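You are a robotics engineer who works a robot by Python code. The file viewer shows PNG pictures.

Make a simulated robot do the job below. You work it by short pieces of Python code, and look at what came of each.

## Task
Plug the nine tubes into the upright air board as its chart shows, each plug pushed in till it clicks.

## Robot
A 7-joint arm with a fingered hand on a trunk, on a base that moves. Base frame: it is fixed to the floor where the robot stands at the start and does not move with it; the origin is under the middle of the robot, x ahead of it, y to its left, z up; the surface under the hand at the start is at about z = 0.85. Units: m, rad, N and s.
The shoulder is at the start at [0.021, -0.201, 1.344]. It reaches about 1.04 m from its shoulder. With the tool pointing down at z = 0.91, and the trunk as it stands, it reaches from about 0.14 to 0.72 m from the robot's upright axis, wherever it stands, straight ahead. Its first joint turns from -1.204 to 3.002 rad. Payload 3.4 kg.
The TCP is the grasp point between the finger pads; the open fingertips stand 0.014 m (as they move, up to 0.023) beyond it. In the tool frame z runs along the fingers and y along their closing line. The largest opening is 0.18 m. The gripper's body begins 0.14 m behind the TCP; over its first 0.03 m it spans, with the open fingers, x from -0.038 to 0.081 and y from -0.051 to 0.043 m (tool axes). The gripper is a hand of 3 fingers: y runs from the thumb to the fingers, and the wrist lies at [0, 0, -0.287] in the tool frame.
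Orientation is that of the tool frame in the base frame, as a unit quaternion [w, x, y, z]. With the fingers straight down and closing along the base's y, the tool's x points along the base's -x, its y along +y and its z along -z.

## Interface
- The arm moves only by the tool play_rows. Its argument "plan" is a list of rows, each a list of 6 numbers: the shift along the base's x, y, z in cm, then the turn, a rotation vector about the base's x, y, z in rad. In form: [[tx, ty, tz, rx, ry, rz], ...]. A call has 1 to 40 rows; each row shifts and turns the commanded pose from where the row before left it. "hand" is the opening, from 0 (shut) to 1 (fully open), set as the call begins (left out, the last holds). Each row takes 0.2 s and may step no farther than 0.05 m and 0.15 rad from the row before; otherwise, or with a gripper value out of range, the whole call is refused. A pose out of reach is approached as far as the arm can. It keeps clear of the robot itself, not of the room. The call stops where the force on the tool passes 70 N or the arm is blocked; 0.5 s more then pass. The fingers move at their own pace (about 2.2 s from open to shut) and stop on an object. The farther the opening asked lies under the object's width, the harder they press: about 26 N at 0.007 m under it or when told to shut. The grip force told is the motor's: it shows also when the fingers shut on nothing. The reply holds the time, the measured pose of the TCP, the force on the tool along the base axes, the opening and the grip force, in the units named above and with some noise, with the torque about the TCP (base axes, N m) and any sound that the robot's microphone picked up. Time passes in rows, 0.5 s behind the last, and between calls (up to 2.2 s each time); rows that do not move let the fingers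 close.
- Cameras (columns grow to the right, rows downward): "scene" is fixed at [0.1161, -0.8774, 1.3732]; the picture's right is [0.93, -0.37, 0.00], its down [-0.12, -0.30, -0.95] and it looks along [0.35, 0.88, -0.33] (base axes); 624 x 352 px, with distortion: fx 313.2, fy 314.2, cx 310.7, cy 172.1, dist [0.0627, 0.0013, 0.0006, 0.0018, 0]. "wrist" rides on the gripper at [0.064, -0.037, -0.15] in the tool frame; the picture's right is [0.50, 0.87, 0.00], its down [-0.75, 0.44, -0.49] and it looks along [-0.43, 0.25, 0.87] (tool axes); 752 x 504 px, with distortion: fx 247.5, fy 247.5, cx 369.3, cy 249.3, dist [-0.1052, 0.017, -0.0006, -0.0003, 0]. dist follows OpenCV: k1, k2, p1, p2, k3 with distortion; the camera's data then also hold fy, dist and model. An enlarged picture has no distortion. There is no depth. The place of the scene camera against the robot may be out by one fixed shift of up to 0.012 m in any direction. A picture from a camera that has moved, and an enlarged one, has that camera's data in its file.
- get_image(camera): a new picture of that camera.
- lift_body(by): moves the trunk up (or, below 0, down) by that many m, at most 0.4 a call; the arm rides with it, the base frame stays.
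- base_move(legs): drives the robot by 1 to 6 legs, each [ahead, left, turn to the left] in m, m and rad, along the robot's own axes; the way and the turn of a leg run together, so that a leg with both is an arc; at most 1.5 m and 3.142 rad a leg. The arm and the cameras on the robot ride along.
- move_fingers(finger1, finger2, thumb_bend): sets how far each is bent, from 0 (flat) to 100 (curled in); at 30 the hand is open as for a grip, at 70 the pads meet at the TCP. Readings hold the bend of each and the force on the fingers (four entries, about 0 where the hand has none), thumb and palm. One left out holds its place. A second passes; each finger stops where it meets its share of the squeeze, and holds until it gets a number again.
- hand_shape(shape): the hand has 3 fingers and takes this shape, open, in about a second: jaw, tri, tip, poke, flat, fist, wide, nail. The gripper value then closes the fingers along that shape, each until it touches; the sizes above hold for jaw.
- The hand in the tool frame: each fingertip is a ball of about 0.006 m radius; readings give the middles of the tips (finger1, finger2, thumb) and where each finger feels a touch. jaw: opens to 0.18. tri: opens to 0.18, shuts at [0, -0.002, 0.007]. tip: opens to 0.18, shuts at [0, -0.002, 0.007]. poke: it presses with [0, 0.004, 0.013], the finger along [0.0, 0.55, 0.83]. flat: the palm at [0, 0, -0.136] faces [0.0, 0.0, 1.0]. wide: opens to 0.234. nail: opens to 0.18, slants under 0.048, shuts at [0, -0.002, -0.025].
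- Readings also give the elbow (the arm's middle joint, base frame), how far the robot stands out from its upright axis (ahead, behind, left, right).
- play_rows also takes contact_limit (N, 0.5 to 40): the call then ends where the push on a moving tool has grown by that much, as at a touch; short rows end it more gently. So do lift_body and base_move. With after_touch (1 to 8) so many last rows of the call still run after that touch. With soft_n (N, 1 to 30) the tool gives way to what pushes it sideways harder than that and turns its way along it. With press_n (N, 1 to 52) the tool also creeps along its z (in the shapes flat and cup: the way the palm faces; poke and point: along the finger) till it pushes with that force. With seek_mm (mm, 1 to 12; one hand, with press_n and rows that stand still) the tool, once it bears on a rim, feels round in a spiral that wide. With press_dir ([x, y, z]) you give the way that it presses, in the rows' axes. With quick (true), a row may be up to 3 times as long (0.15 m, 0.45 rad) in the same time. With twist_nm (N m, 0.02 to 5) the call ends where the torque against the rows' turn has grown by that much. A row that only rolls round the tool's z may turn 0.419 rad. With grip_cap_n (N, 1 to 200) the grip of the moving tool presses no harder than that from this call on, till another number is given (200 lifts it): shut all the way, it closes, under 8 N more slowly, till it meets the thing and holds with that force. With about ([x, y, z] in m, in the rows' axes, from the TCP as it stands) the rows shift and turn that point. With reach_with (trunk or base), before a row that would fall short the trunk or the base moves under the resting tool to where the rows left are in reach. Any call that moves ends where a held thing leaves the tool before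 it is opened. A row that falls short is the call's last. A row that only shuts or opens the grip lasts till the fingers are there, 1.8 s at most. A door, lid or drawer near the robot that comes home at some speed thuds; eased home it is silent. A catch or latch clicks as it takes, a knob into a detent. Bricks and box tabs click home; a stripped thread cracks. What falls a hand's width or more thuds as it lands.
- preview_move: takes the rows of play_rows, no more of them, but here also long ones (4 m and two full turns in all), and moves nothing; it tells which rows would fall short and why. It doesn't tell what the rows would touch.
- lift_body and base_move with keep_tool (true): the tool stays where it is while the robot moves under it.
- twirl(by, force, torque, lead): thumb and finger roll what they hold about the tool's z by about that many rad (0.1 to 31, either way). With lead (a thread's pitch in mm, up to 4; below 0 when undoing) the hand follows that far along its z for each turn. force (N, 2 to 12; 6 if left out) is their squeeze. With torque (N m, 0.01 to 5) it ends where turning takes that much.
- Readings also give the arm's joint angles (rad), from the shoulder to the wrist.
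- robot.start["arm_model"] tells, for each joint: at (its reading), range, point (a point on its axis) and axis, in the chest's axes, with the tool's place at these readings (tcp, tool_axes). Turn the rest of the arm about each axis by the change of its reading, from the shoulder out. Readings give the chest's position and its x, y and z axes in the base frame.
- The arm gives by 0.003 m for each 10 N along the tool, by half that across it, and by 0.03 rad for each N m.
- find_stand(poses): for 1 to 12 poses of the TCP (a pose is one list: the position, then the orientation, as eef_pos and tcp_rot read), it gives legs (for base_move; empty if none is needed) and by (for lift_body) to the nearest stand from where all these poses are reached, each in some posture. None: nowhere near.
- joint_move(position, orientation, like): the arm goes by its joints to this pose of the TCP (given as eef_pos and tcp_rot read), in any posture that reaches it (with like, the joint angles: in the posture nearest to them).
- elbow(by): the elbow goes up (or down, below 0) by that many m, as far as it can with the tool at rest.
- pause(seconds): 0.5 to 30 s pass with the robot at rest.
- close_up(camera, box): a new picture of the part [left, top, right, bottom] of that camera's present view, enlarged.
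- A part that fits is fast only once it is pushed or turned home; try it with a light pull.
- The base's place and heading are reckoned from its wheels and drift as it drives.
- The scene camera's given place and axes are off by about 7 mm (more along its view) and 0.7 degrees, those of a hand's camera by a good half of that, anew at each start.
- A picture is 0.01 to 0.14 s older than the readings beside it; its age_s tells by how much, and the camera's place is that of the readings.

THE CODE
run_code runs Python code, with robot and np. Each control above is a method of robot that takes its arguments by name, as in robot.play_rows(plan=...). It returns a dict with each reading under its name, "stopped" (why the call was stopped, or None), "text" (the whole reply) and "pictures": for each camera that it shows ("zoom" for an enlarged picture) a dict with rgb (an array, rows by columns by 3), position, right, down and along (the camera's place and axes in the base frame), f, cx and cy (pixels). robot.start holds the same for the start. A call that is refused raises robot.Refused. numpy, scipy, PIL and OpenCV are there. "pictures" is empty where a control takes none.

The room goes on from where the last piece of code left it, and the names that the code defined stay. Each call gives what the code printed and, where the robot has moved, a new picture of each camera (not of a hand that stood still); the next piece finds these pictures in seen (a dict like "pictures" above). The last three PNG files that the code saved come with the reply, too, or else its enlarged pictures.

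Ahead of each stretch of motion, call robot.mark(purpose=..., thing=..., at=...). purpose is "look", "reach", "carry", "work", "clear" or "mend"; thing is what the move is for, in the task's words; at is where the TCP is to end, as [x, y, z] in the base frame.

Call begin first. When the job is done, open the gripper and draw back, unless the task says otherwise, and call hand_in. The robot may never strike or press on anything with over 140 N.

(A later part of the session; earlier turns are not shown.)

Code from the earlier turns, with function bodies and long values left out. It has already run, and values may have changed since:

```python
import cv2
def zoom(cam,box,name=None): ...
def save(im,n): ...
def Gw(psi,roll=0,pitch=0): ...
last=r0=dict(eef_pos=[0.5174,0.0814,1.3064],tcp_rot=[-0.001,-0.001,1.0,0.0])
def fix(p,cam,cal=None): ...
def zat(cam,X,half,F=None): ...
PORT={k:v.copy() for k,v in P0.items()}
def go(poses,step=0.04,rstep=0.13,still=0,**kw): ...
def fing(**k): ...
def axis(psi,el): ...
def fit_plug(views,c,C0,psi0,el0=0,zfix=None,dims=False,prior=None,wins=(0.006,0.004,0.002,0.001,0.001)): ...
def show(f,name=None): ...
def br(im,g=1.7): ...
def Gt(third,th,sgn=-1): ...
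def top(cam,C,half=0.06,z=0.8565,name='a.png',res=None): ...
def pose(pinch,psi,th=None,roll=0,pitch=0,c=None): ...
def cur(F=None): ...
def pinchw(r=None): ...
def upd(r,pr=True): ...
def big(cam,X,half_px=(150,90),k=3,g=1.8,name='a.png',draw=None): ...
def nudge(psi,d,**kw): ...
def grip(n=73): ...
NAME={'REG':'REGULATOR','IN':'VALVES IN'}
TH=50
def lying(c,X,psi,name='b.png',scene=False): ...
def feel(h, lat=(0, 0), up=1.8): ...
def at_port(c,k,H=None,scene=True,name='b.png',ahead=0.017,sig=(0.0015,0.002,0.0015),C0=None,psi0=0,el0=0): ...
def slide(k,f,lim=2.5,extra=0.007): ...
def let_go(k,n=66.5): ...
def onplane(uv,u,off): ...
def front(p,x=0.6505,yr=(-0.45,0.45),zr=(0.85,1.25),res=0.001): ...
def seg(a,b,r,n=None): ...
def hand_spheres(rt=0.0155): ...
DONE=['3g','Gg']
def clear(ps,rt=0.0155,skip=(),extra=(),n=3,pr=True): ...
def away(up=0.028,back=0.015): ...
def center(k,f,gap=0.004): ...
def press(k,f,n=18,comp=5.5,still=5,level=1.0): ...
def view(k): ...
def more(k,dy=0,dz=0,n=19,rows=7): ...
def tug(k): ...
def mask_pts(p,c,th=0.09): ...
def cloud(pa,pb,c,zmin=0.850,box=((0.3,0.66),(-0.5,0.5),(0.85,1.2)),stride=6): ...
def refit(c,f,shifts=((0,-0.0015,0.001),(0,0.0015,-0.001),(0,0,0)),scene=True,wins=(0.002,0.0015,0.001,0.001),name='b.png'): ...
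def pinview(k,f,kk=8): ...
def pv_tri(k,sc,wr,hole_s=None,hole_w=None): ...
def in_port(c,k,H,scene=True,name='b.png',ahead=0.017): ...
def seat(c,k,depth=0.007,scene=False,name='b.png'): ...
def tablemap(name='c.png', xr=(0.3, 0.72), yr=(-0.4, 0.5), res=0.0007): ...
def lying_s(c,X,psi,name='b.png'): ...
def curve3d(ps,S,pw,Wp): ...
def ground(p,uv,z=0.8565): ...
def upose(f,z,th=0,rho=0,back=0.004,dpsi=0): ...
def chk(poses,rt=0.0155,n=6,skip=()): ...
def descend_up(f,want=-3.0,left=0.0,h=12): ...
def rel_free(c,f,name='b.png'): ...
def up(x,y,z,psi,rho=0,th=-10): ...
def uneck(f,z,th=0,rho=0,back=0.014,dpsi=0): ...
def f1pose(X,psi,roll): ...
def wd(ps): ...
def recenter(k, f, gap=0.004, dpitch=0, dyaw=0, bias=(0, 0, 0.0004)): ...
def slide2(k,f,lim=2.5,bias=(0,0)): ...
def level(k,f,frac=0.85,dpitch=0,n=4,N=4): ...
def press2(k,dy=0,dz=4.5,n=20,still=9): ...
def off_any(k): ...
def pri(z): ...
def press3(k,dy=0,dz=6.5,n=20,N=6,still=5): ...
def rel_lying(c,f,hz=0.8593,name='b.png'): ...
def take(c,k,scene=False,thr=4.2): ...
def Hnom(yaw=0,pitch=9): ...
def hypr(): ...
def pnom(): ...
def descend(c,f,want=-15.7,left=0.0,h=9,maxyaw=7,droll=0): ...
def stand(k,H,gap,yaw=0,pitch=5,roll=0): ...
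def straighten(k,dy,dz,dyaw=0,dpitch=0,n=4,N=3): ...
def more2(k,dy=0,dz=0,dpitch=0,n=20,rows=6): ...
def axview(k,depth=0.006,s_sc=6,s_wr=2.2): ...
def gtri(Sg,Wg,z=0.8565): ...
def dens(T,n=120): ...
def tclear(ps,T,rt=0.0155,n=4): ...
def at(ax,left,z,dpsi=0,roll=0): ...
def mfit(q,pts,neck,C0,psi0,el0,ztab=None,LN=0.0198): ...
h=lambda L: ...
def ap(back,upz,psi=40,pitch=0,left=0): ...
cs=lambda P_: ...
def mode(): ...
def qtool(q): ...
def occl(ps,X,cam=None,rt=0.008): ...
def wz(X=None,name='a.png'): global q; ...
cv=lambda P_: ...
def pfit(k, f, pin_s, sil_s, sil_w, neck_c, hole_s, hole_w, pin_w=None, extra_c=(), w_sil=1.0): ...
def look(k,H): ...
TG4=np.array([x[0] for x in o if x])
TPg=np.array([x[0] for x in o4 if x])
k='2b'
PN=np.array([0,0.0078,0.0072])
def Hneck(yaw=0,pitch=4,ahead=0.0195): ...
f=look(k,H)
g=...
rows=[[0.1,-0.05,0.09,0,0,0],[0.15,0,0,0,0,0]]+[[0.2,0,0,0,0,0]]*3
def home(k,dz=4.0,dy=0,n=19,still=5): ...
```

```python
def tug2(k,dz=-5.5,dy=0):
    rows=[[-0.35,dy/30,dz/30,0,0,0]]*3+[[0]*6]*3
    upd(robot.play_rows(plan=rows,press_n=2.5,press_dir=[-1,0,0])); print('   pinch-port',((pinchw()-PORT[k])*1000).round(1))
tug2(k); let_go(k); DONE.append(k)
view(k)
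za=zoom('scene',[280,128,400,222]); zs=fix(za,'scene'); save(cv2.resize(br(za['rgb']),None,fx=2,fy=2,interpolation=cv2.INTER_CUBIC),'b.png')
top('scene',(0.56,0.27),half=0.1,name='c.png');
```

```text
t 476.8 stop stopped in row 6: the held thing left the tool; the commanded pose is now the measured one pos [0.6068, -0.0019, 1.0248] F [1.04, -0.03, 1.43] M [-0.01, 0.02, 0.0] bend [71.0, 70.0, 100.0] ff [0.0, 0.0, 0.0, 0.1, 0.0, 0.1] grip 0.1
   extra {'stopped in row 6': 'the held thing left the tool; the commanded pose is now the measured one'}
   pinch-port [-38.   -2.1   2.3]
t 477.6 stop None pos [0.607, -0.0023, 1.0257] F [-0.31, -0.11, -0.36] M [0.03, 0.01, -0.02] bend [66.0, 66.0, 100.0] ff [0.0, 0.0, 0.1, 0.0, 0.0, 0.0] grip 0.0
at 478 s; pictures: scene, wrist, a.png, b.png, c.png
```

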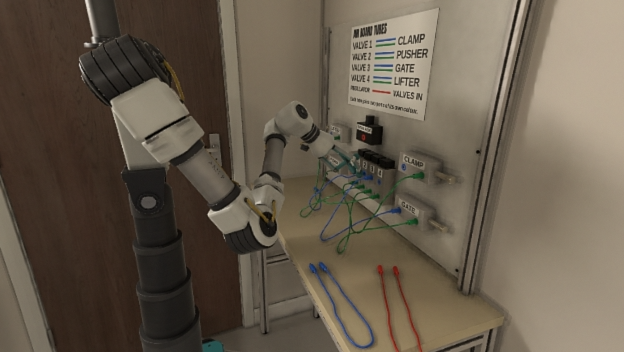

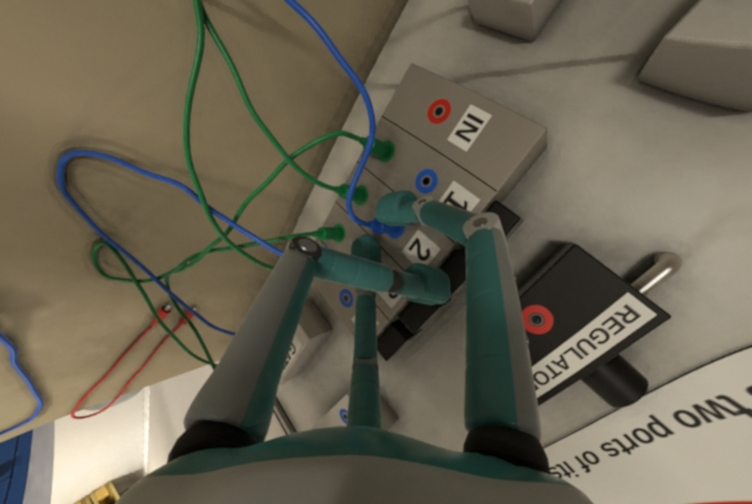

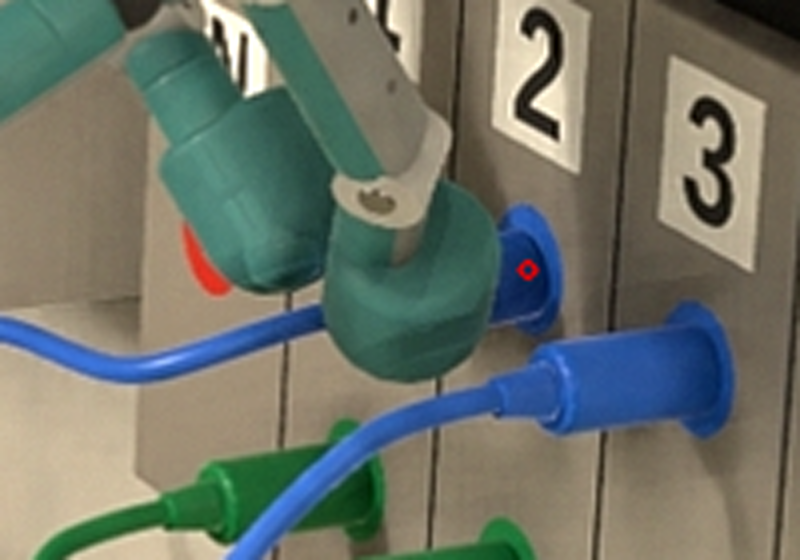

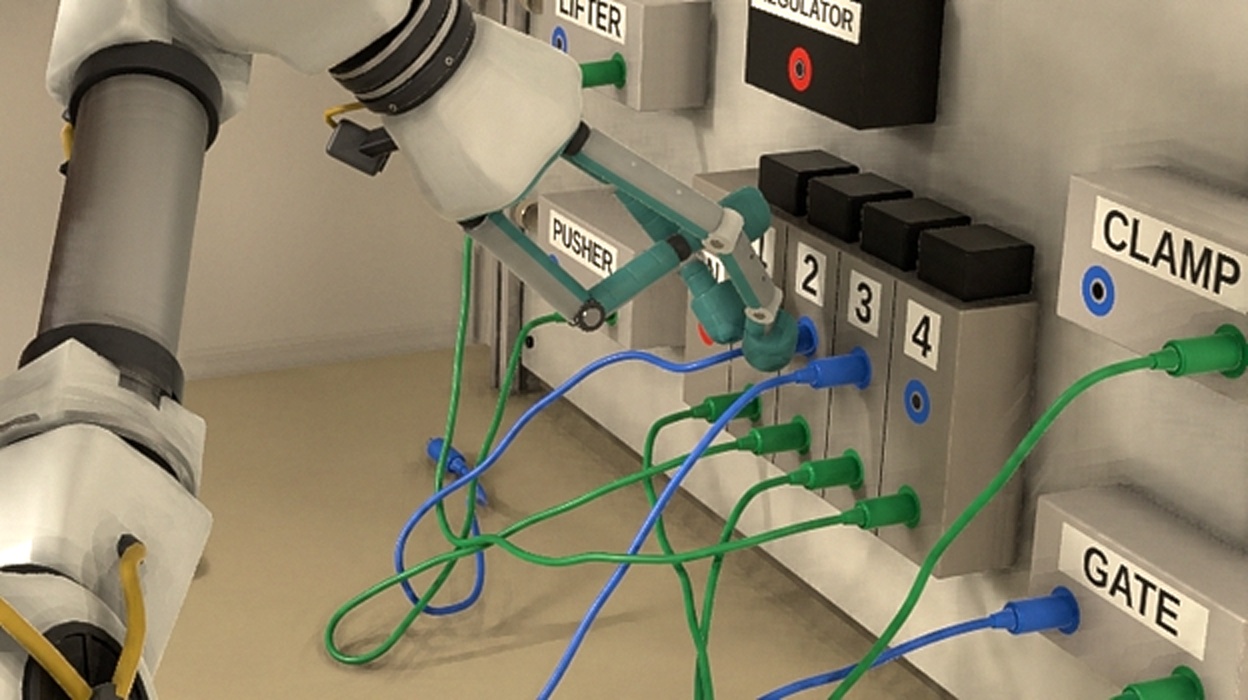

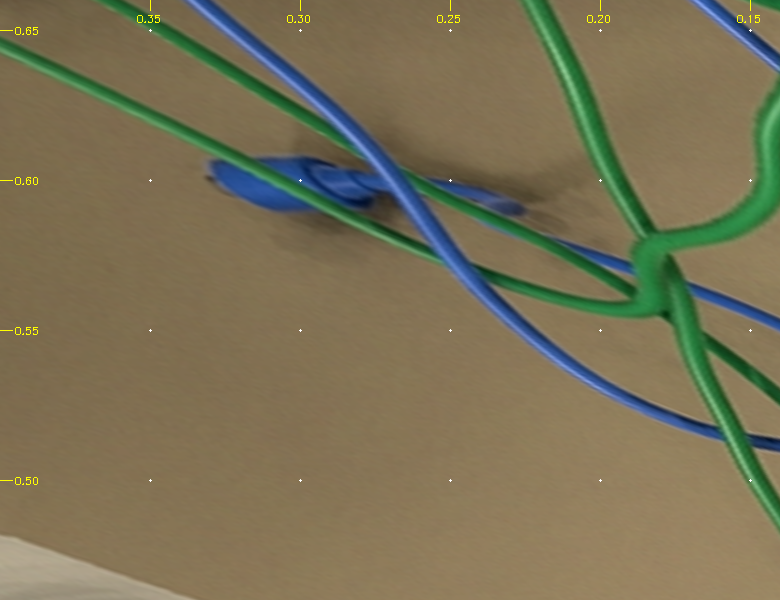

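```python
k='Pb'
fb=lying_s('b',(0.599,0.302),87,name=None)
robot.mark(purpose='reach',thing='second plug of the blue tube from VALVE 2',at=[0.592,0.295,0.86])
P=away(0.03,0.014)+[pose((0.545,0.02,1.075),0),pose((0.485,0.10,1.065),4),pose((0.485,0.22,1.02),20),pose((0.56,0.295,0.94),42),pose((0.592,0.298,0.893),48,c=PN)]
for ps_ in P: print(wd(ps_),tclear(ps_,TG4,n=1),tclear(ps_,TPg,n=1))
for psi in (45,55,65):
    ps_=pose((0.599,0.30,0.859),psi); print(psi,tclear(ps_,TG4,rt=0.025,n=1),tclear(ps_,TPg,rt=0.025,n=1)); clear(ps_,rt=0.025)
if chk(P,skip=('2b',)):
    go(P,still=1); f=lying('b',fb['C'][:2],fb['psi']); tablemap(); top('wrist',(0.57,0.26),half=0.08,name='a.png')
```

```text
C [0.5992 0.3038 0.8565] psi 92.3 el 0.0 R 6.40 L 24.00 n [85] inl 43 sd [0.07 0.12 0.02] [0.3 0.1]
0.44 [('f1prox', 122, [0.553, 0.166, 1.05])] [('f1thim', 180, [0.576, 0.171, 0.939])]
0.427 [('f1prox', 127, [0.555, 0.168, 1.053])] [('f1thim', 185, [0.57, 0.164, 0.932])]
0.38 [('f1thim', 110, [0.541, 0.151, 1.026])] [('f1thim', 182, [0.542, 0.129, 0.908])]
0.384 [('f1thim', 67, [0.541, 0.151, 1.026])] [('f1thim', 156, [0.568, 0.162, 0.93])]
0.448 [('f2thim', 55, [0.544, 0.155, 1.032])] [('f2thim', 110, [0.59, 0.187, 0.955])]
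0.551 [('f2prox', 46, [0.55, 0.162, 1.044])] [('f2mid', 51, [0.602, 0.196, 0.969])]
0.596 [('palm', 15, [0.536, 0.144, 1.012])] [('f2prox', 19, [0.602, 0.196, 0.969])]
45 [('flange', 24, [0.527, 0.132, 0.989])] [('f2prox', 23, [0.59, 0.187, 0.955])]
   clear [(27, 'Pgtube', 'f2prox'), (41, 'Pgplug', 'f2prox'), (43, 'P', 'f2prox')]
55 [('flange', -3, [0.529, 0.134, 0.993])] [('f2prox', 11, [0.59, 0.187, 0.955])]
   clear [(16, 'Pgtube', 'f2prox'), (32, 'Pgplug', 'f2prox'), (33, 'P', 'f2prox')]
65 [('flange', -24, [0.53, 0.135, 0.996])] [('palm', -5, [0.577, 0.172, 0.94])]
   clear [(6, 'Pgtube', 'f2prox'), (22, 'Pgplug', 'f2prox'), (25, 'P', 'f2prox')]
   min clearance per leg [12, 23, 36, 88, 100, 43, 13]
   every row is in reach
t 481.2 stop None pos [0.5829, 0.2903, 0.8914] F [1.1, -0.3, -1.1] M [0.0, -0.01, 0.03] bend [66.0, 66.0, 100.0] ff [0.0, 0.1, 0.1, 0.0, 0.1, 0.0] grip 0.1
   err mm [-1.2  0.7  0.6] deg [ 0.32 -0.22 -0.  ] q [0.635, 0.045, -1.276, 1.524, 0.182, -0.888, 0.576]
C [0.5993 0.3013 0.8565] psi 90.4 el 0.0 R 6.39 L 24.00 n [108] inl 98 sd [0.05 0.05 0.02] [0.4 0.1]
pinch rel to plug [-2.6  8.4 37. ]
at 481 s; pictures: scene, wrist, b.png, c.png, a.png
```

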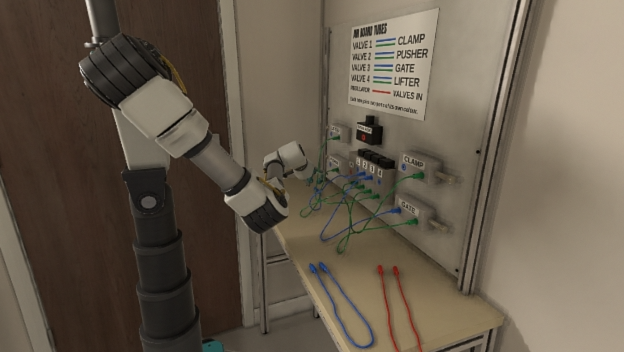

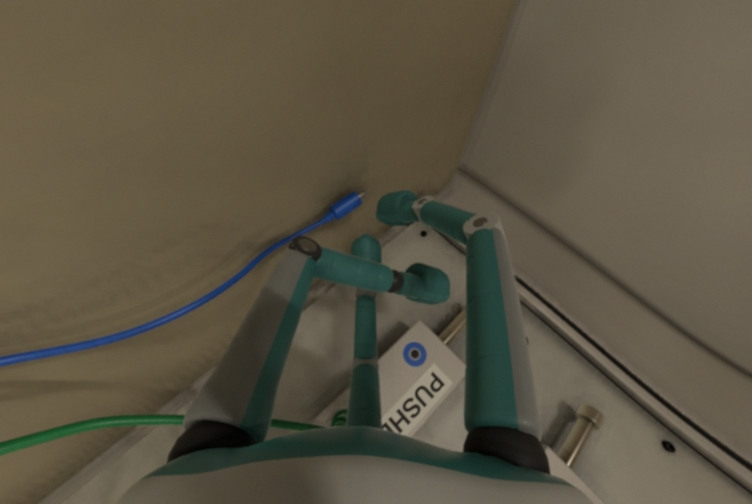

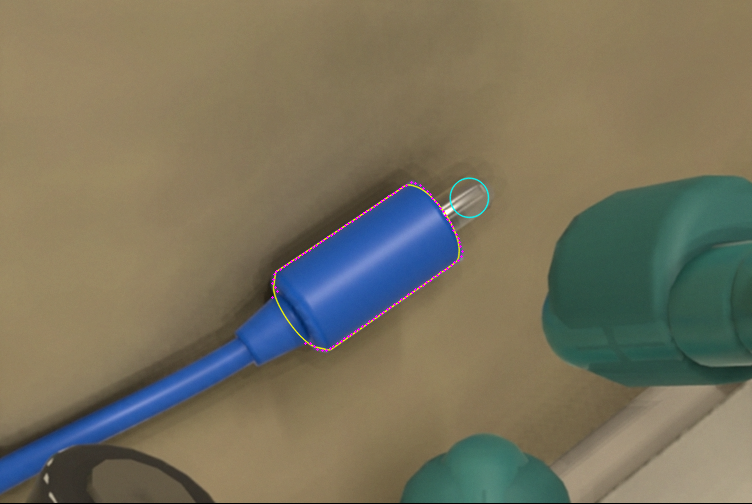

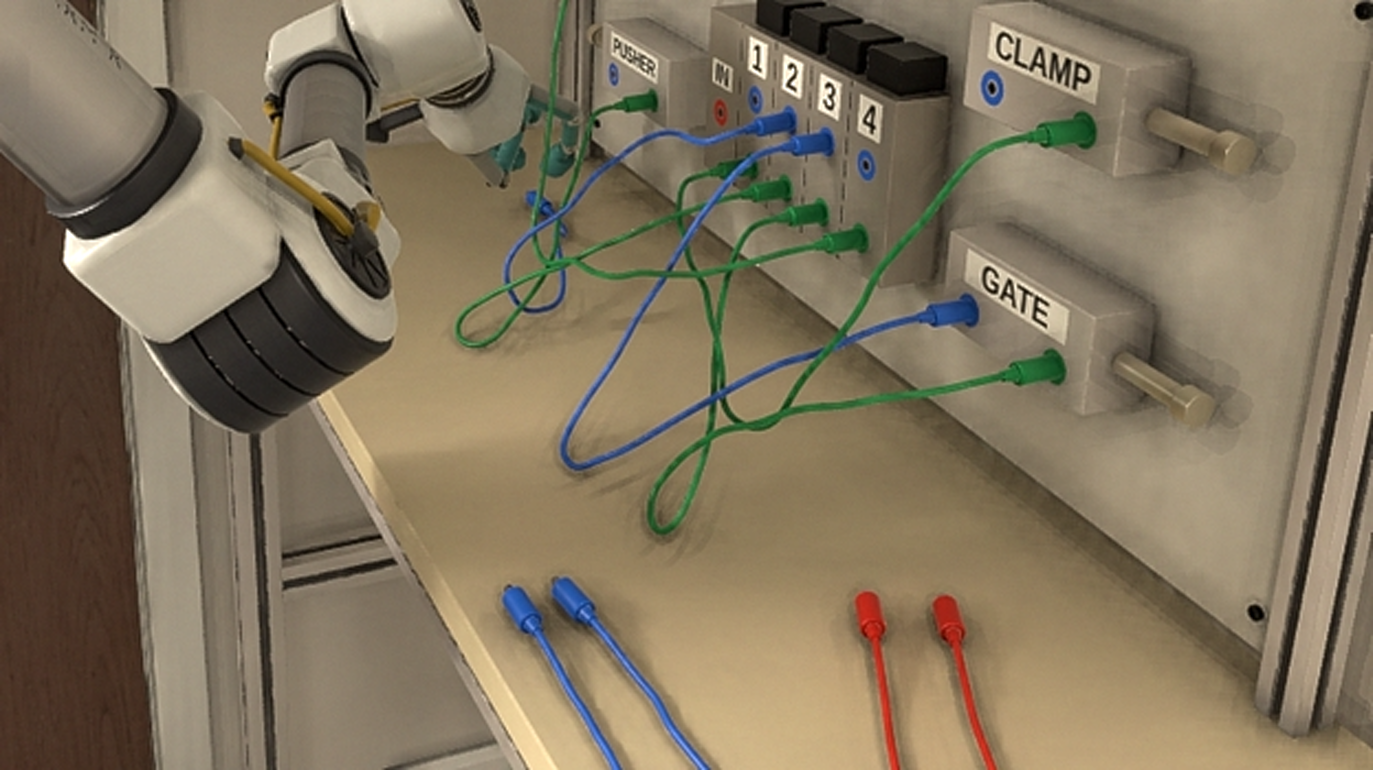

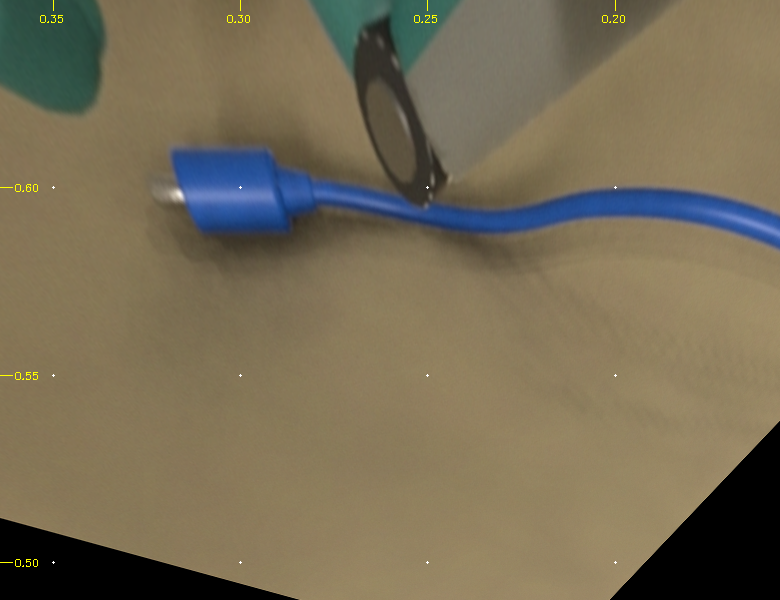

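```python
fing(finger1=62.5,finger2=62.5)
G=Gw(57); X=f['C']+G@np.array([-0.001,0.001,0]); X[2]=0.8598
go([pose(X+[0,0,0.014],57,c=PN),pose(X,57,c=PN)],step=0.015,grip_cap_n=6)
fing(finger1=68.5,finger2=68.5); mode(); g=lying('b',f['C'][:2],80)
```

```text
t 482.1 stop None pos [0.583, 0.2902, 0.8913] F [-0.13, -0.25, -0.07] M [-0.04, -0.01, 0.0] bend [62.0, 62.0, 100.0] ff [0.0, 0.1, 0.0, 0.1, 0.1, 0.1] grip 0.1
t 483.3 stop None pos [0.5946, 0.2932, 0.8573] F [0.1, -0.3, 0.0] M [0.02, -0.01, 0.03] bend [62.0, 62.0, 100.0] ff [0.0, 0.1, 0.1, 0.0, 0.0, 0.0] grip 0.0
   err mm [2.  0.2 1.5] deg [0.01 0.07 0.07] q [0.707, 0.077, -1.33, 1.421, 0.408, -0.717, 0.379]
t 484.6 stop None pos [0.5943, 0.2935, 0.8574] F [-0.15, 0.02, 0.2] M [0.02, 0.0, 0.01] bend [67.0, 68.0, 100.0] ff [1.7, 1.7, 0.0, 0.0, 0.1, 0.0] grip 1.6
   extra {'touch': [[0.0075, 0.0063, 0.0079], [-0.0076, 0.0049, 0.0077], None]}
   MODE ff [1.7, 1.7] sep 22.5 y 5.9 4.6 fw 0.7 up -0.1 lat 7.5
C [0.5999 0.2935 0.8565] psi 73.4 el 0.0 R 6.40 L 24.00 n [64] inl 48 sd [0.07 0.1  0.02] [0.4 0.1]
pinch rel to plug [6.  3.4 2.8]
at 485 s; pictures: scene, wrist, b.png
```

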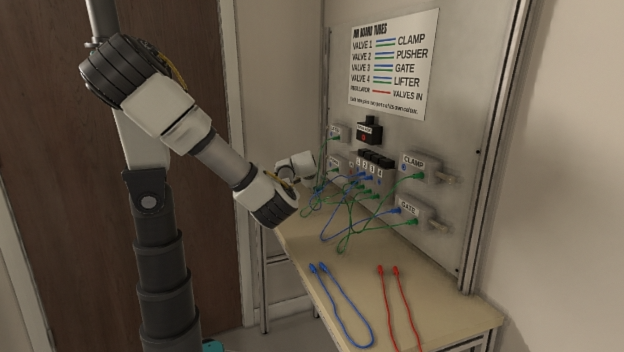

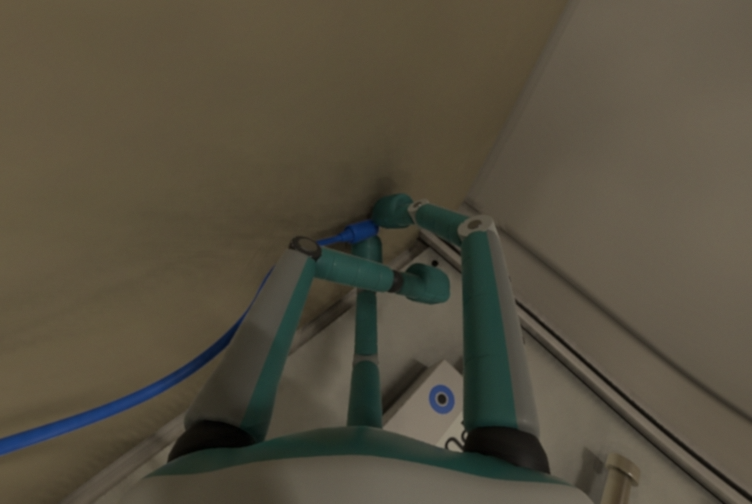

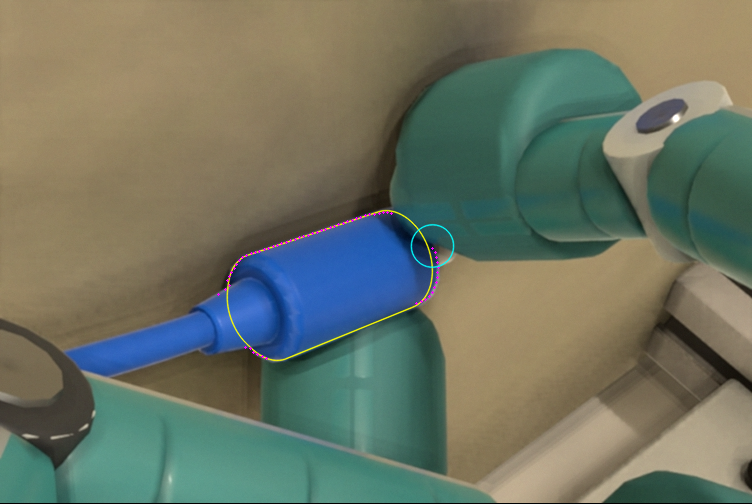

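```python
robot.mark(purpose='carry',thing='blue tube plug: out from under the PUSHER, for the grasp',at=[0.515,0.335,0.86])
P=[pose((0.592,0.305,0.864),57,c=PN),pose((0.55,0.325,0.864),56,c=PN),pose((0.518,0.34,0.8612),56,c=PN)]
go(P,step=0.02,grip_cap_n=12); mode()
fing(finger1=65.5,finger2=65.5)
f=lying('b',pnom()[:2]-[0.003,0.008],80); print(pnom()); tablemap()
```

```text
t 487.1 stop None pos [0.5108, 0.3298, 0.8608] F [1.0, -0.7, 3.1] M [0.03, -0.09, 0.0] bend [69.0, 67.0, 100.0] ff [1.2, 2.8, 0.0, 0.1, 0.1, 0.0] grip 2.0
   extra {'touch': [[0.0096, 0.0005, 0.0127], [-0.0137, 0.0001, 0.0155], None]}
   err mm [-0.6 -1.2  0.5] deg [ 0.06 -0.23 -0.01] q [0.569, 0.026, -1.356, 1.536, 0.161, -0.836, 0.52]
   MODE ff [1.2, 2.8] sep 23.9 y 2.0 2.7 fw 3.8 up -5.8 lat 11.7
t 488.2 stop None pos [0.5106, 0.3306, 0.8581] F [0.07, -0.08, -0.04] M [0.0, 0.04, 0.01] bend [65.0, 65.0, 100.0] ff [0.0, 0.0, 0.0, 0.0, 0.0, 0.0] grip 0.1
C [0.5115 0.3225 0.8565] psi 90.7 el 0.0 R 6.40 L 24.00 n [87] inl 64 sd [0.06 0.06 0.02] [0.4 0.1]
pinch rel to plug [16.4 -4.8  3.1]
[0.5165 0.3387 0.8593]
at 490 s; pictures: scene, wrist, b.png, c.png
```

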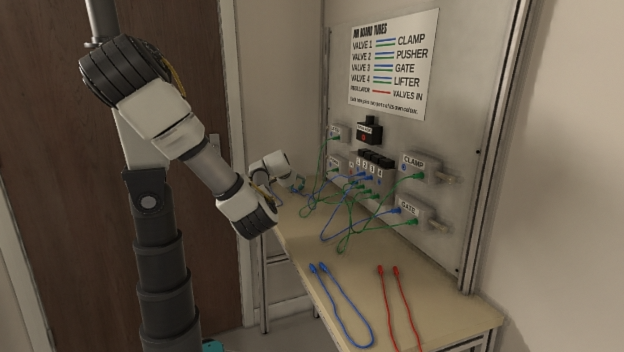

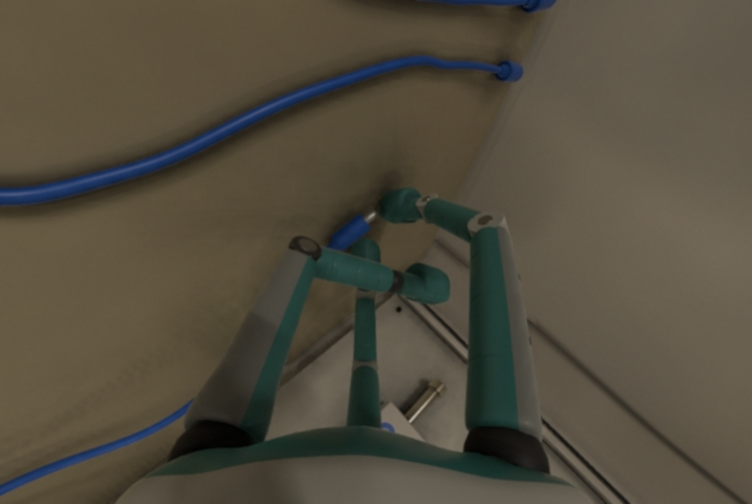

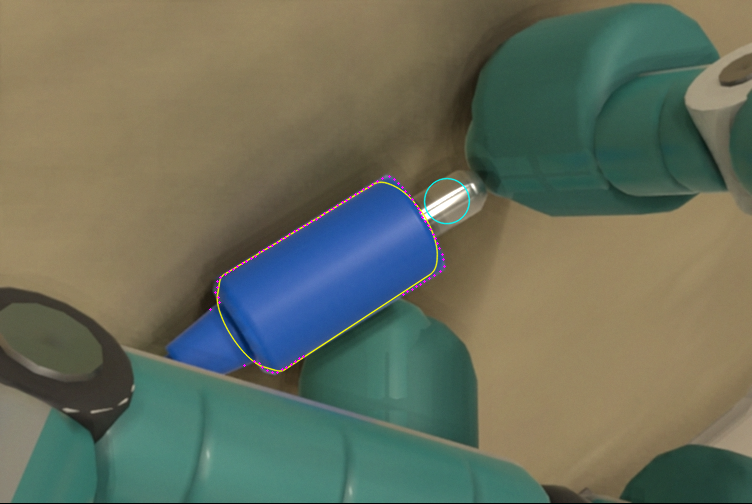

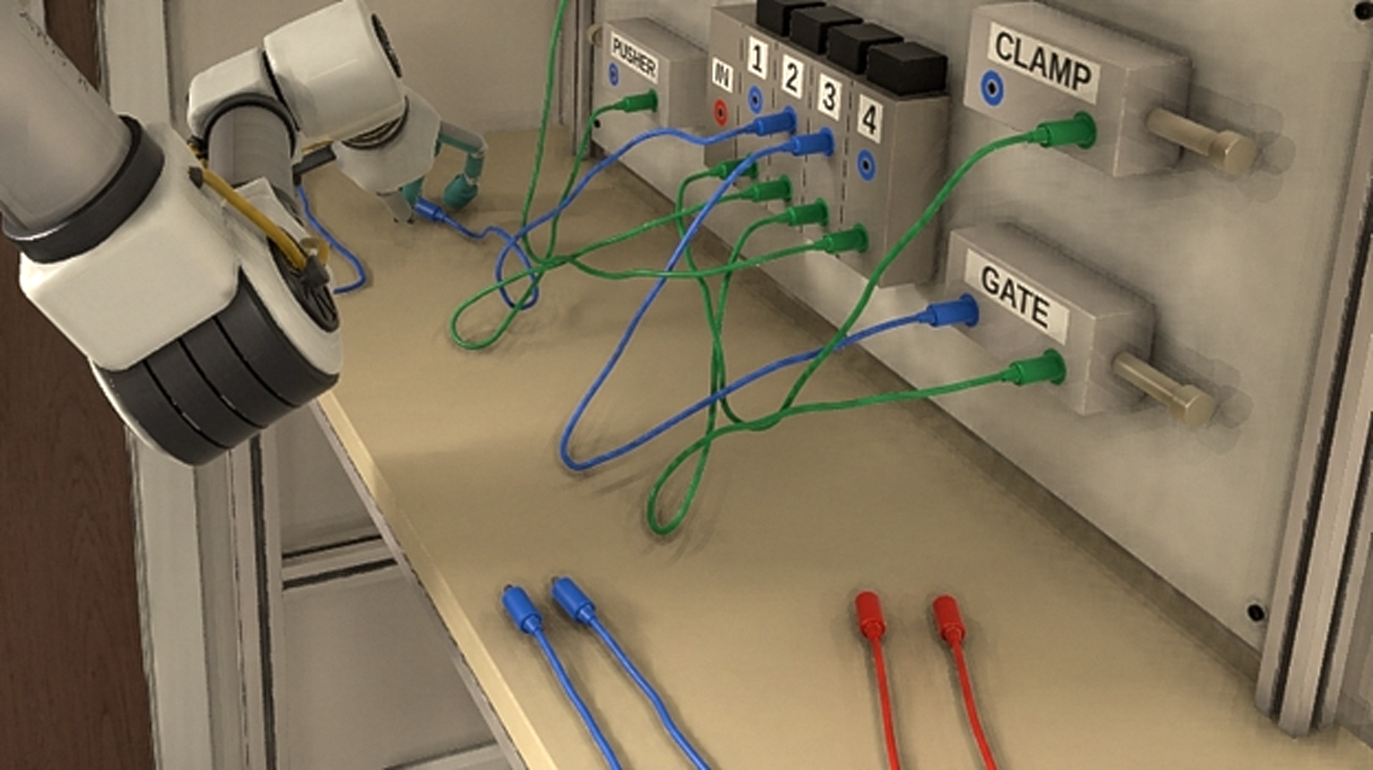

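```python
v=[(zat('wrist',f['C'],0.03),'wrist'),(zat('scene',f['C'],0.03),'scene')]
g=fit_plug(v,'b',f['C'],f['psi'],5); show(g,'b.png')
g1=fit_plug(v[:1],'b',f['C'],f['psi'],5); show(g1)
big('scene',f['C']-[0,0.03,0],(90,55),6,name='a.png');
```

```text
C [0.508  0.3188 0.8558] psi 111.0 el 3.0 R 6.40 L 24.00 n [108, 102] inl 149 sd [0.1  0.08 0.07] [0.6 0.4]
C [0.5067 0.3184 0.8566] psi 116.2 el 5.9 R 6.40 L 24.00 n [108] inl 108 sd [0.33 0.17 0.19] [0.9 0.5]
at 490 s; pictures: b.png, a.png
```

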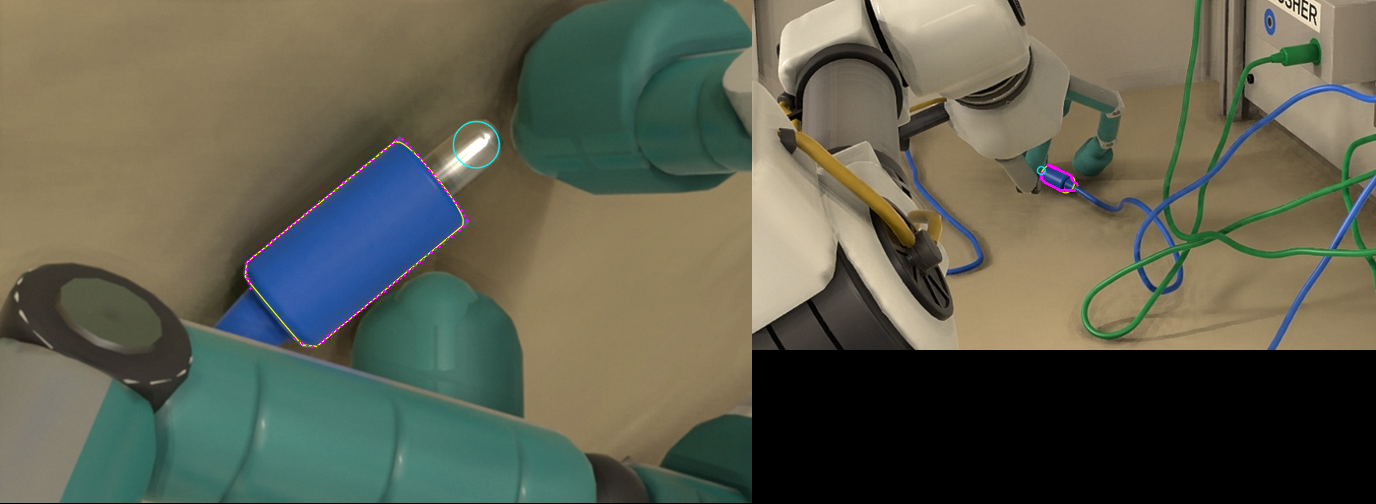

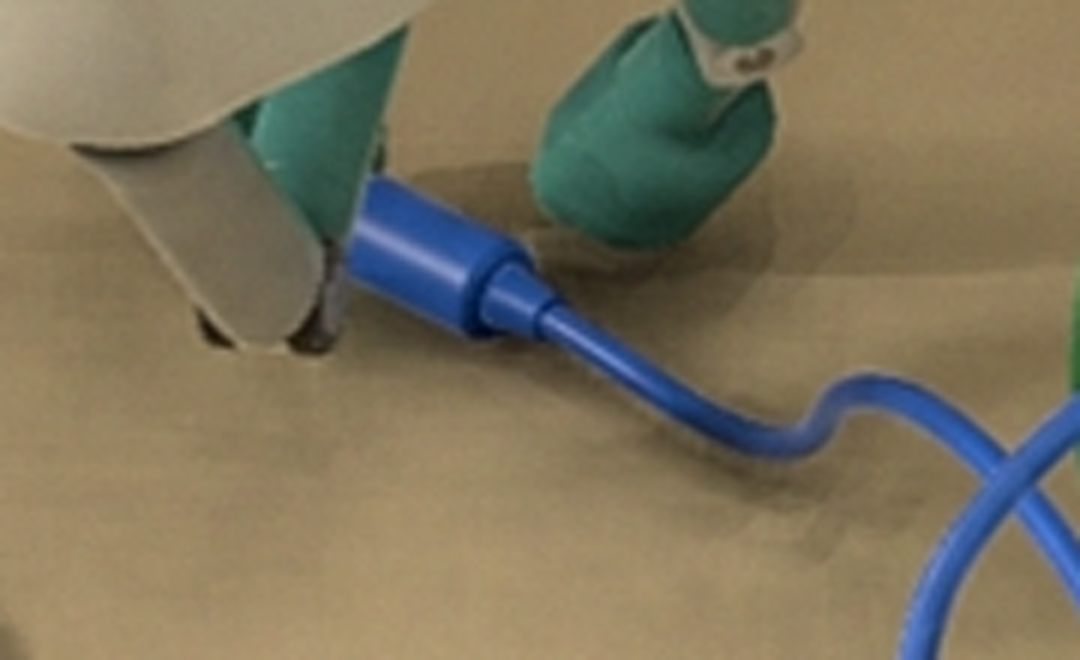

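```python
robot.mark(purpose='reach',thing='second plug of the blue tube from VALVE 2',at=[0.509,0.31,0.858])
C=np.array([0.5073,0.3186,0.8565]); a=axis(np.radians(113),0)
X=C-a*0.004+Gw(86)[:,0]*0.001; X[2]=0.8605
p0=pnom()
P=[pose(p0+[-0.002,-0.002,0.014],62,c=PN),pose(X+[0,0,0.016],84,c=PN)]
for ps_ in P: print(wd(ps_),tclear(ps_,TG4,n=1),tclear(ps_,TPg,n=1))
go(P,step=0.015); fing(finger1=64,finger2=64)
g=fit_plug([(zat('wrist',C,0.03),'wrist')],'b',C,113,4,prior=lambda z:[(z[2]-0.857)/0.001]); show(g,'b.png'); print(pnom()); tablemap()
```

```text
0.588 [('palm', 64, [0.524, 0.129, 0.982])] [('f2prox', 86, [0.59, 0.187, 0.955])]
0.618 [('flange', -1, [0.531, 0.137, 0.999])] [('palm', 42, [0.564, 0.158, 0.927])]
t 492.0 stop None pos [0.5085, 0.3053, 0.8752] F [0.3, 0.0, -0.5] M [-0.03, 0.03, 0.0] bend [65.0, 65.0, 100.0] ff [0.1, 0.1, 0.1, 0.1, 0.1, 0.1] grip 0.1
   err mm [ 0.6 -0.   0.2] deg [-0.04 -0.12  0.07] q [0.937, 0.187, -1.539, 1.562, 1.037, -0.614, -0.127]
t 492.8 stop None pos [0.5088, 0.3052, 0.8753] F [-0.11, 0.33, 0.11] M [0.01, -0.02, 0.0] bend [64.0, 64.0, 100.0] ff [0.0, 0.0, 0.0, 0.0, 0.0, 0.1] grip 0.2
C [0.506  0.3186 0.857 ] psi 120.0 el 8.6 R 6.39 L 24.00 n [108] inl 107 sd [0.21 0.42 0.26] [1.4 1.1]
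[0.5098 0.3158 0.8768]
at 493 s; pictures: scene, wrist, b.png, c.png
```

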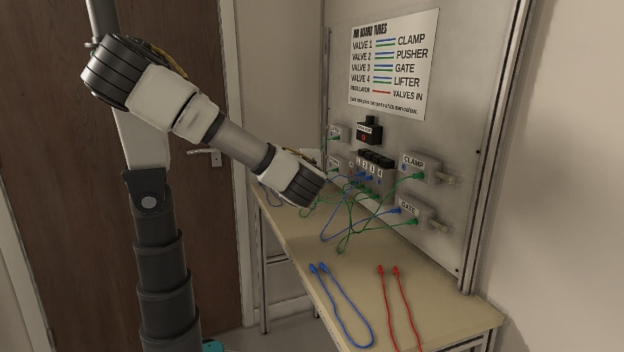

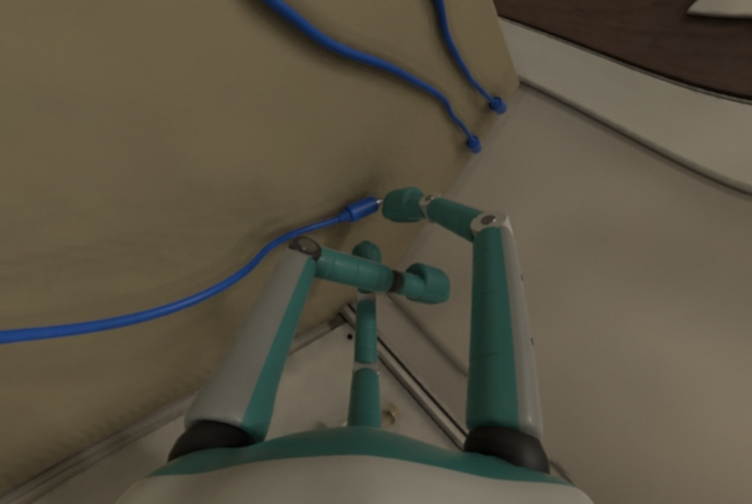

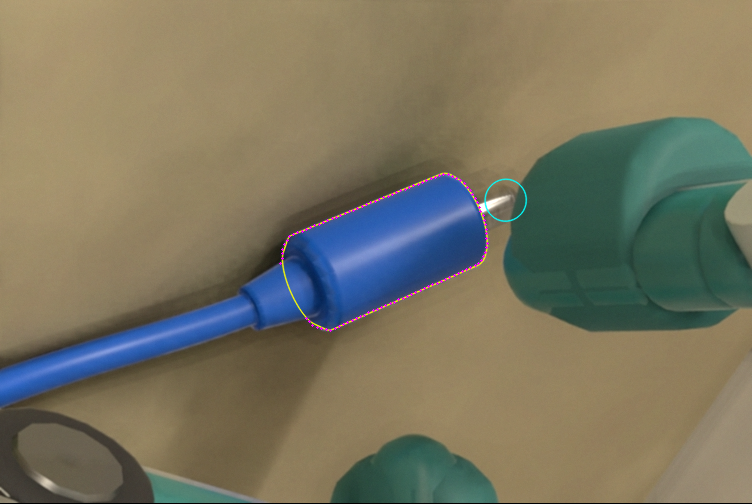

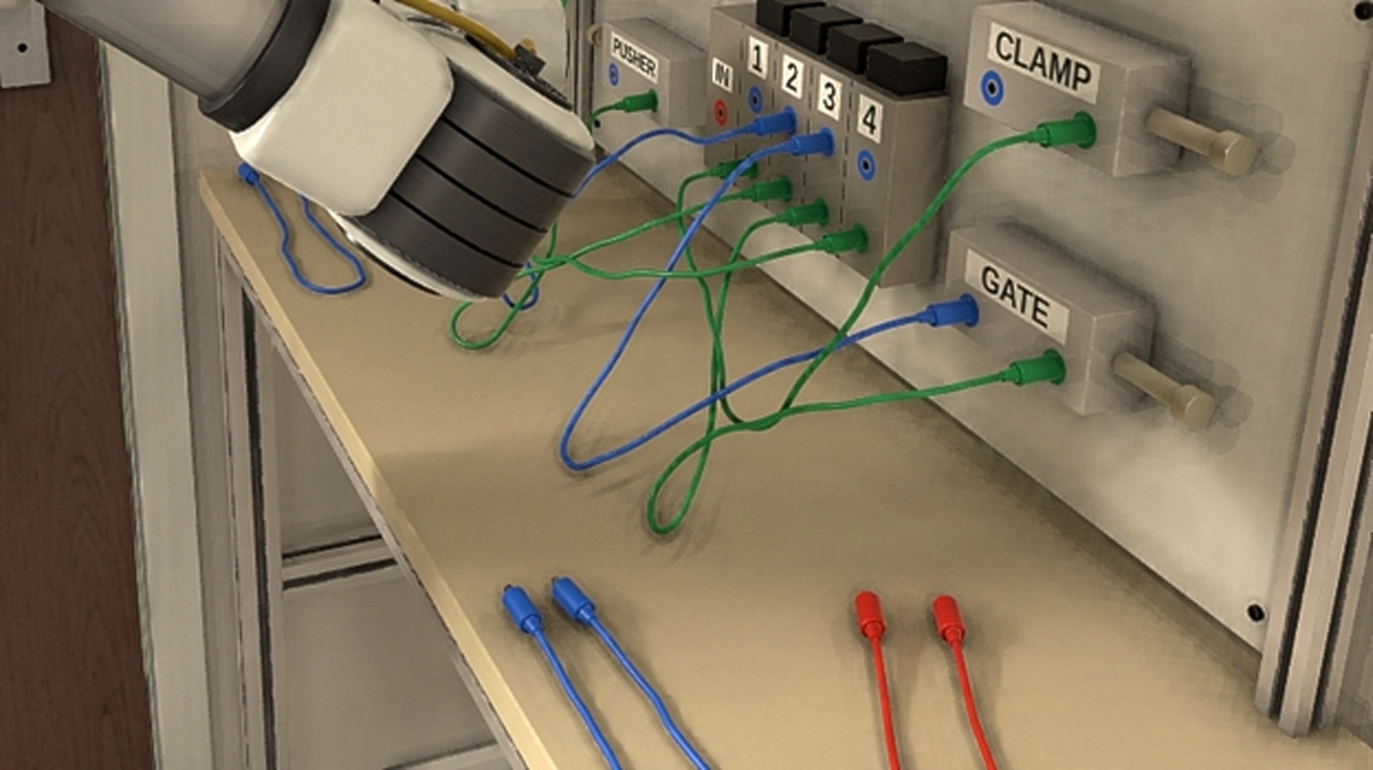

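```python
C=g['C'].copy(); a=axis(np.radians(118),0)
X=C-a*0.0045+Gw(90)@np.array([0.001,0.001,0]); X[2]=0.8597
go([pose(X+[0,0,0.007],89,c=PN),pose(X,90,c=PN)],step=0.012); print(pnom())
grip(73); mode(); g=lying('b',C[:2],100,name='a.png')
```

```text
t 493.7 stop None pos [0.5064, 0.3059, 0.8578] F [0.0, 0.1, 0.3] M [0.0, 0.04, 0.0] bend [64.0, 64.0, 100.0] ff [0.0, 0.1, 0.0, 0.1, 0.0, 0.0] grip 0.1
   err mm [-0.2  0.   0.3] deg [ 0.2  -0.04  0.06] q [0.983, 0.162, -1.569, 1.475, 1.292, -0.588, -0.394]
[0.5069 0.3156 0.8601]
t 494.7 stop None pos [0.506, 0.3062, 0.8596] F [0.02, 0.26, 0.93] M [0.04, 0.03, 0.0] bend [68.0, 68.0, 100.0] ff [3.6, 4.0, 0.0, 0.0, 0.2, 0.1] grip 3.6
   extra {'touch': [[0.0075, 0.0054, 0.0098], [-0.0064, 0.003, 0.0061], None]}
   tips [[0.0103, 0.0051, 0.0063], [-0.0103, 0.0051, 0.0069]] [0.8599 0.8595]
   MODE ff [3.6, 4.0] sep 20.6 y 5.1 5.1 fw 0.5 up -1.6 lat 7.0
C [0.5063 0.3167 0.8565] psi 106.8 el 0.0 R 6.40 L 24.00 n [51] inl 44 sd [0.07 0.12 0.02] [0.5 0.1]
pinch rel to plug [-2.4  0.6  3.2]
at 495 s; pictures: scene, wrist, a.png
```

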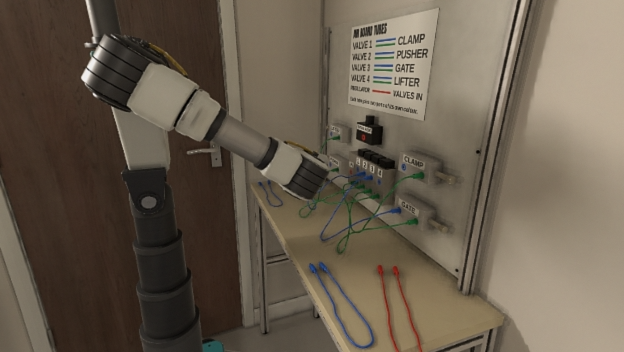

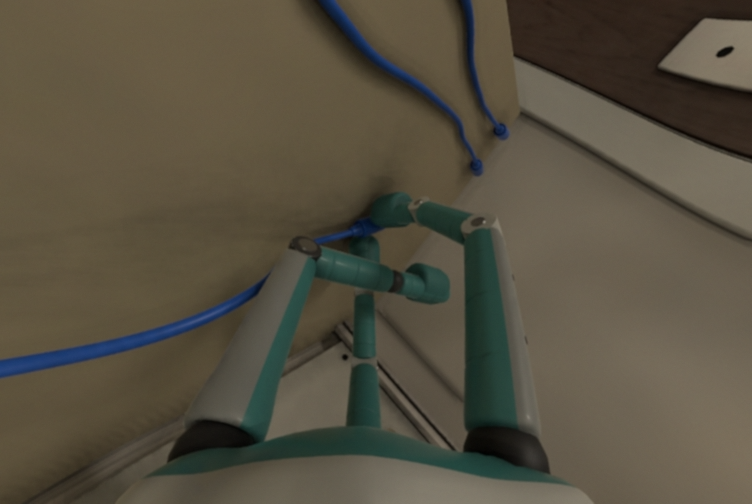

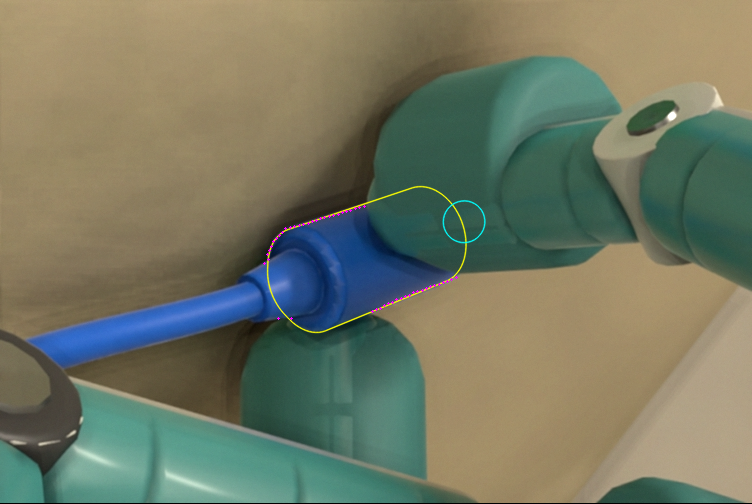

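```python
fing(finger1=67,finger2=67); print(last['fingertips'][:2])
nudge(100,[-3,0,-2.6]); print(pnom())
grip(73); mode(); g=lying('b',C[:2],100,name='a.png')
```

```text
t 496.1 stop None pos [0.5065, 0.3063, 0.8585] F [0.02, 0.02, 0.44] M [-0.03, 0.0, 0.02] bend [67.0, 67.0, 100.0] ff [1.2, 1.2, 0.1, 0.0, 0.0, 0.0] grip 0.7
   extra {'touch': [[0.0069, 0.0064, 0.0079], [-0.0064, 0.0039, 0.0057], None]}
[[0.0125, 0.0045, 0.0056], [-0.0124, 0.0061, 0.0062]]
t 496.8 stop None pos [0.5061, 0.3038, 0.8567] F [0.5, 0.6, 2.5] M [0.05, -0.01, -0.01] bend [67.0, 69.0, 100.0] ff [2.0, 2.2, 0.1, 0.1, 0.0, 0.0] grip 2.2
   extra {'touch': [[0.0092, 0.0064, 0.0061], [-0.0049, 0.0047, 0.0046], None]}
[0.5067 0.3139 0.8586]
t 497.6 stop None pos [0.5065, 0.3022, 0.8569] F [-0.49, 0.08, 3.18] M [0.03, 0.01, 0.01] bend [67.0, 69.0, 100.0] ff [4.0, 4.0, 0.0, 0.1, 0.0, 0.0] grip 3.4
   extra {'touch': [[0.0089, 0.006, 0.0079], [-0.0049, 0.0043, 0.0059], None]}
   tips [[0.0131, 0.0068, 0.006], [-0.0098, 0.0056, 0.005]] [0.858  0.8577]
   MODE ff [4.0, 4.0] sep 23.0 y 6.8 5.6 fw 0.4 up -1.7 lat 6.9
C [0.5037 0.3111 0.8565] psi 102.5 el -0.0 R 6.39 L 24.00 n [52] inl 43 sd [0.07 0.12 0.02] [0.5 0.1]
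pinch rel to plug [-1.1 -1.7  1.3]
at 498 s; pictures: scene, wrist, a.png
```

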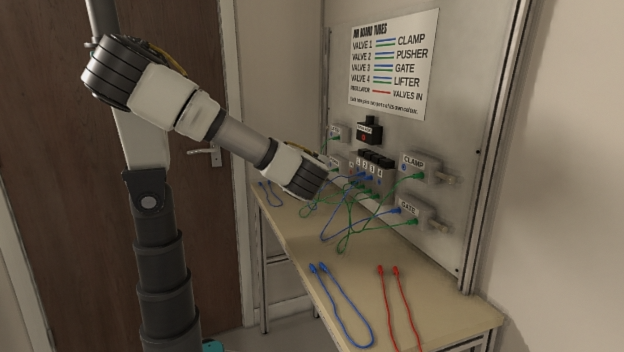

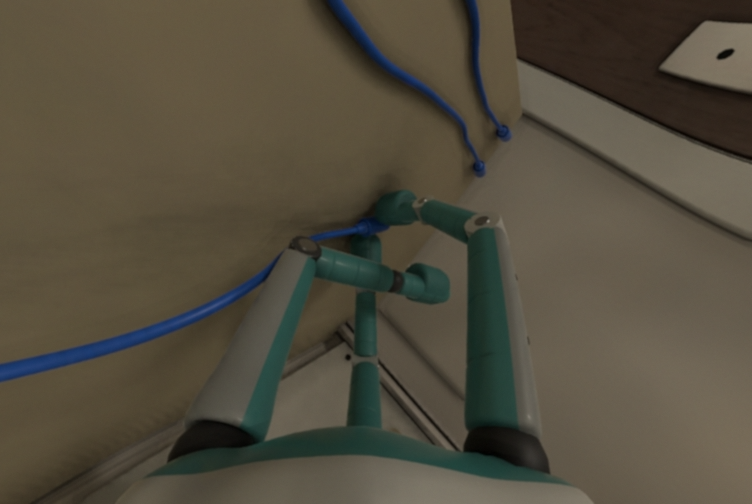

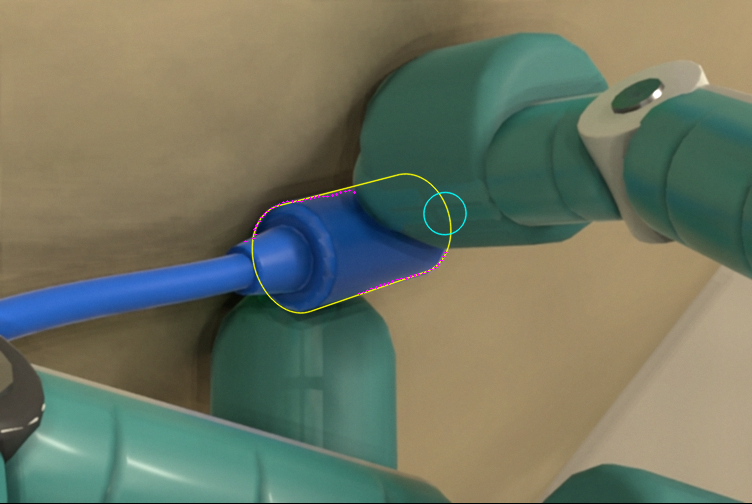

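```python
robot.mark(purpose='carry',thing='blue tube plug to port '+NAME[k],at=[float(x) for x in PORT[k]-[0.04,0,0]])
p,R=cur()
P=[(p+[0,0,0.006],R),pose((0.505,0.305,0.875),75,c=PN),pose((0.51,0.28,0.885),35,c=PN),pose((0.525,0.27,0.89),0,c=PN)]
for ps_ in P: print(wd(ps_),tclear(ps_,TG4,n=1),tclear(ps_,TPg,n=1))
if chk(P):
    go(P,step=0.025,rstep=0.12); mode(); wz(); tablemap()
    p,R=cur(); a=R@Gt('th',TH)[:,0]; C0=pinchw()+a*0.002-[0,0,0.002]
    g=fit_plug([(zat('wrist',C0,0.025),'wrist'),(zat('scene',C0,0.025),'scene')],'b',C0,15,0); show(g,'b.png'); print(((g['C']-pinchw())*1000).round(1))
```

```text
0.638 [('flange', -18, [0.527, 0.132, 0.989])] [('palm', 24, [0.563, 0.157, 0.926])]
0.587 [('palm', 19, [0.523, 0.128, 0.979])] [('palm', 59, [0.553, 0.147, 0.917])]
0.539 [('f2prox', 77, [0.523, 0.128, 0.979])] [('f2prox', 74, [0.569, 0.163, 0.931])]
0.611 [('f2prox', 92, [0.523, 0.128, 0.979])] [('f2mid', 84, [0.57, 0.164, 0.932])]
   min clearance per leg [40, 46, 64, 87]
   every row is in reach
t 501.2 stop None pos [0.5125, 0.2696, 0.8891] F [-0.3, -0.5, 0.0] M [0.0, 0.02, 0.0] bend [67.0, 69.0, 100.0] ff [2.7, 2.8, 0.0, 0.0, 0.0, 0.0] grip 3.3
   extra {'touch': [[0.0081, 0.0051, 0.0066], [-0.0039, 0.0014, 0.005], None]}
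   err mm [-1.2  1.5  0.8] deg [-0.14  0.23 -0.22] q [0.346, -0.316, -1.267, 1.293, -0.602, -1.452, 1.306]
   MODE ff [2.7, 2.8] sep 22.7 y 5.7 2.3 fw -0.5 up -0.6 lat 6.0
C [0.521  0.2752 0.8862] psi 13.7 el 5.2 R 6.40 L 24.00 n [43, 29] inl 38 sd [0.13 0.13 0.1 ] [0.9 0.7]
[ 0.7  1.1 -2.6]
at 501 s; pictures: scene, wrist, a.png, c.png, b.png
```

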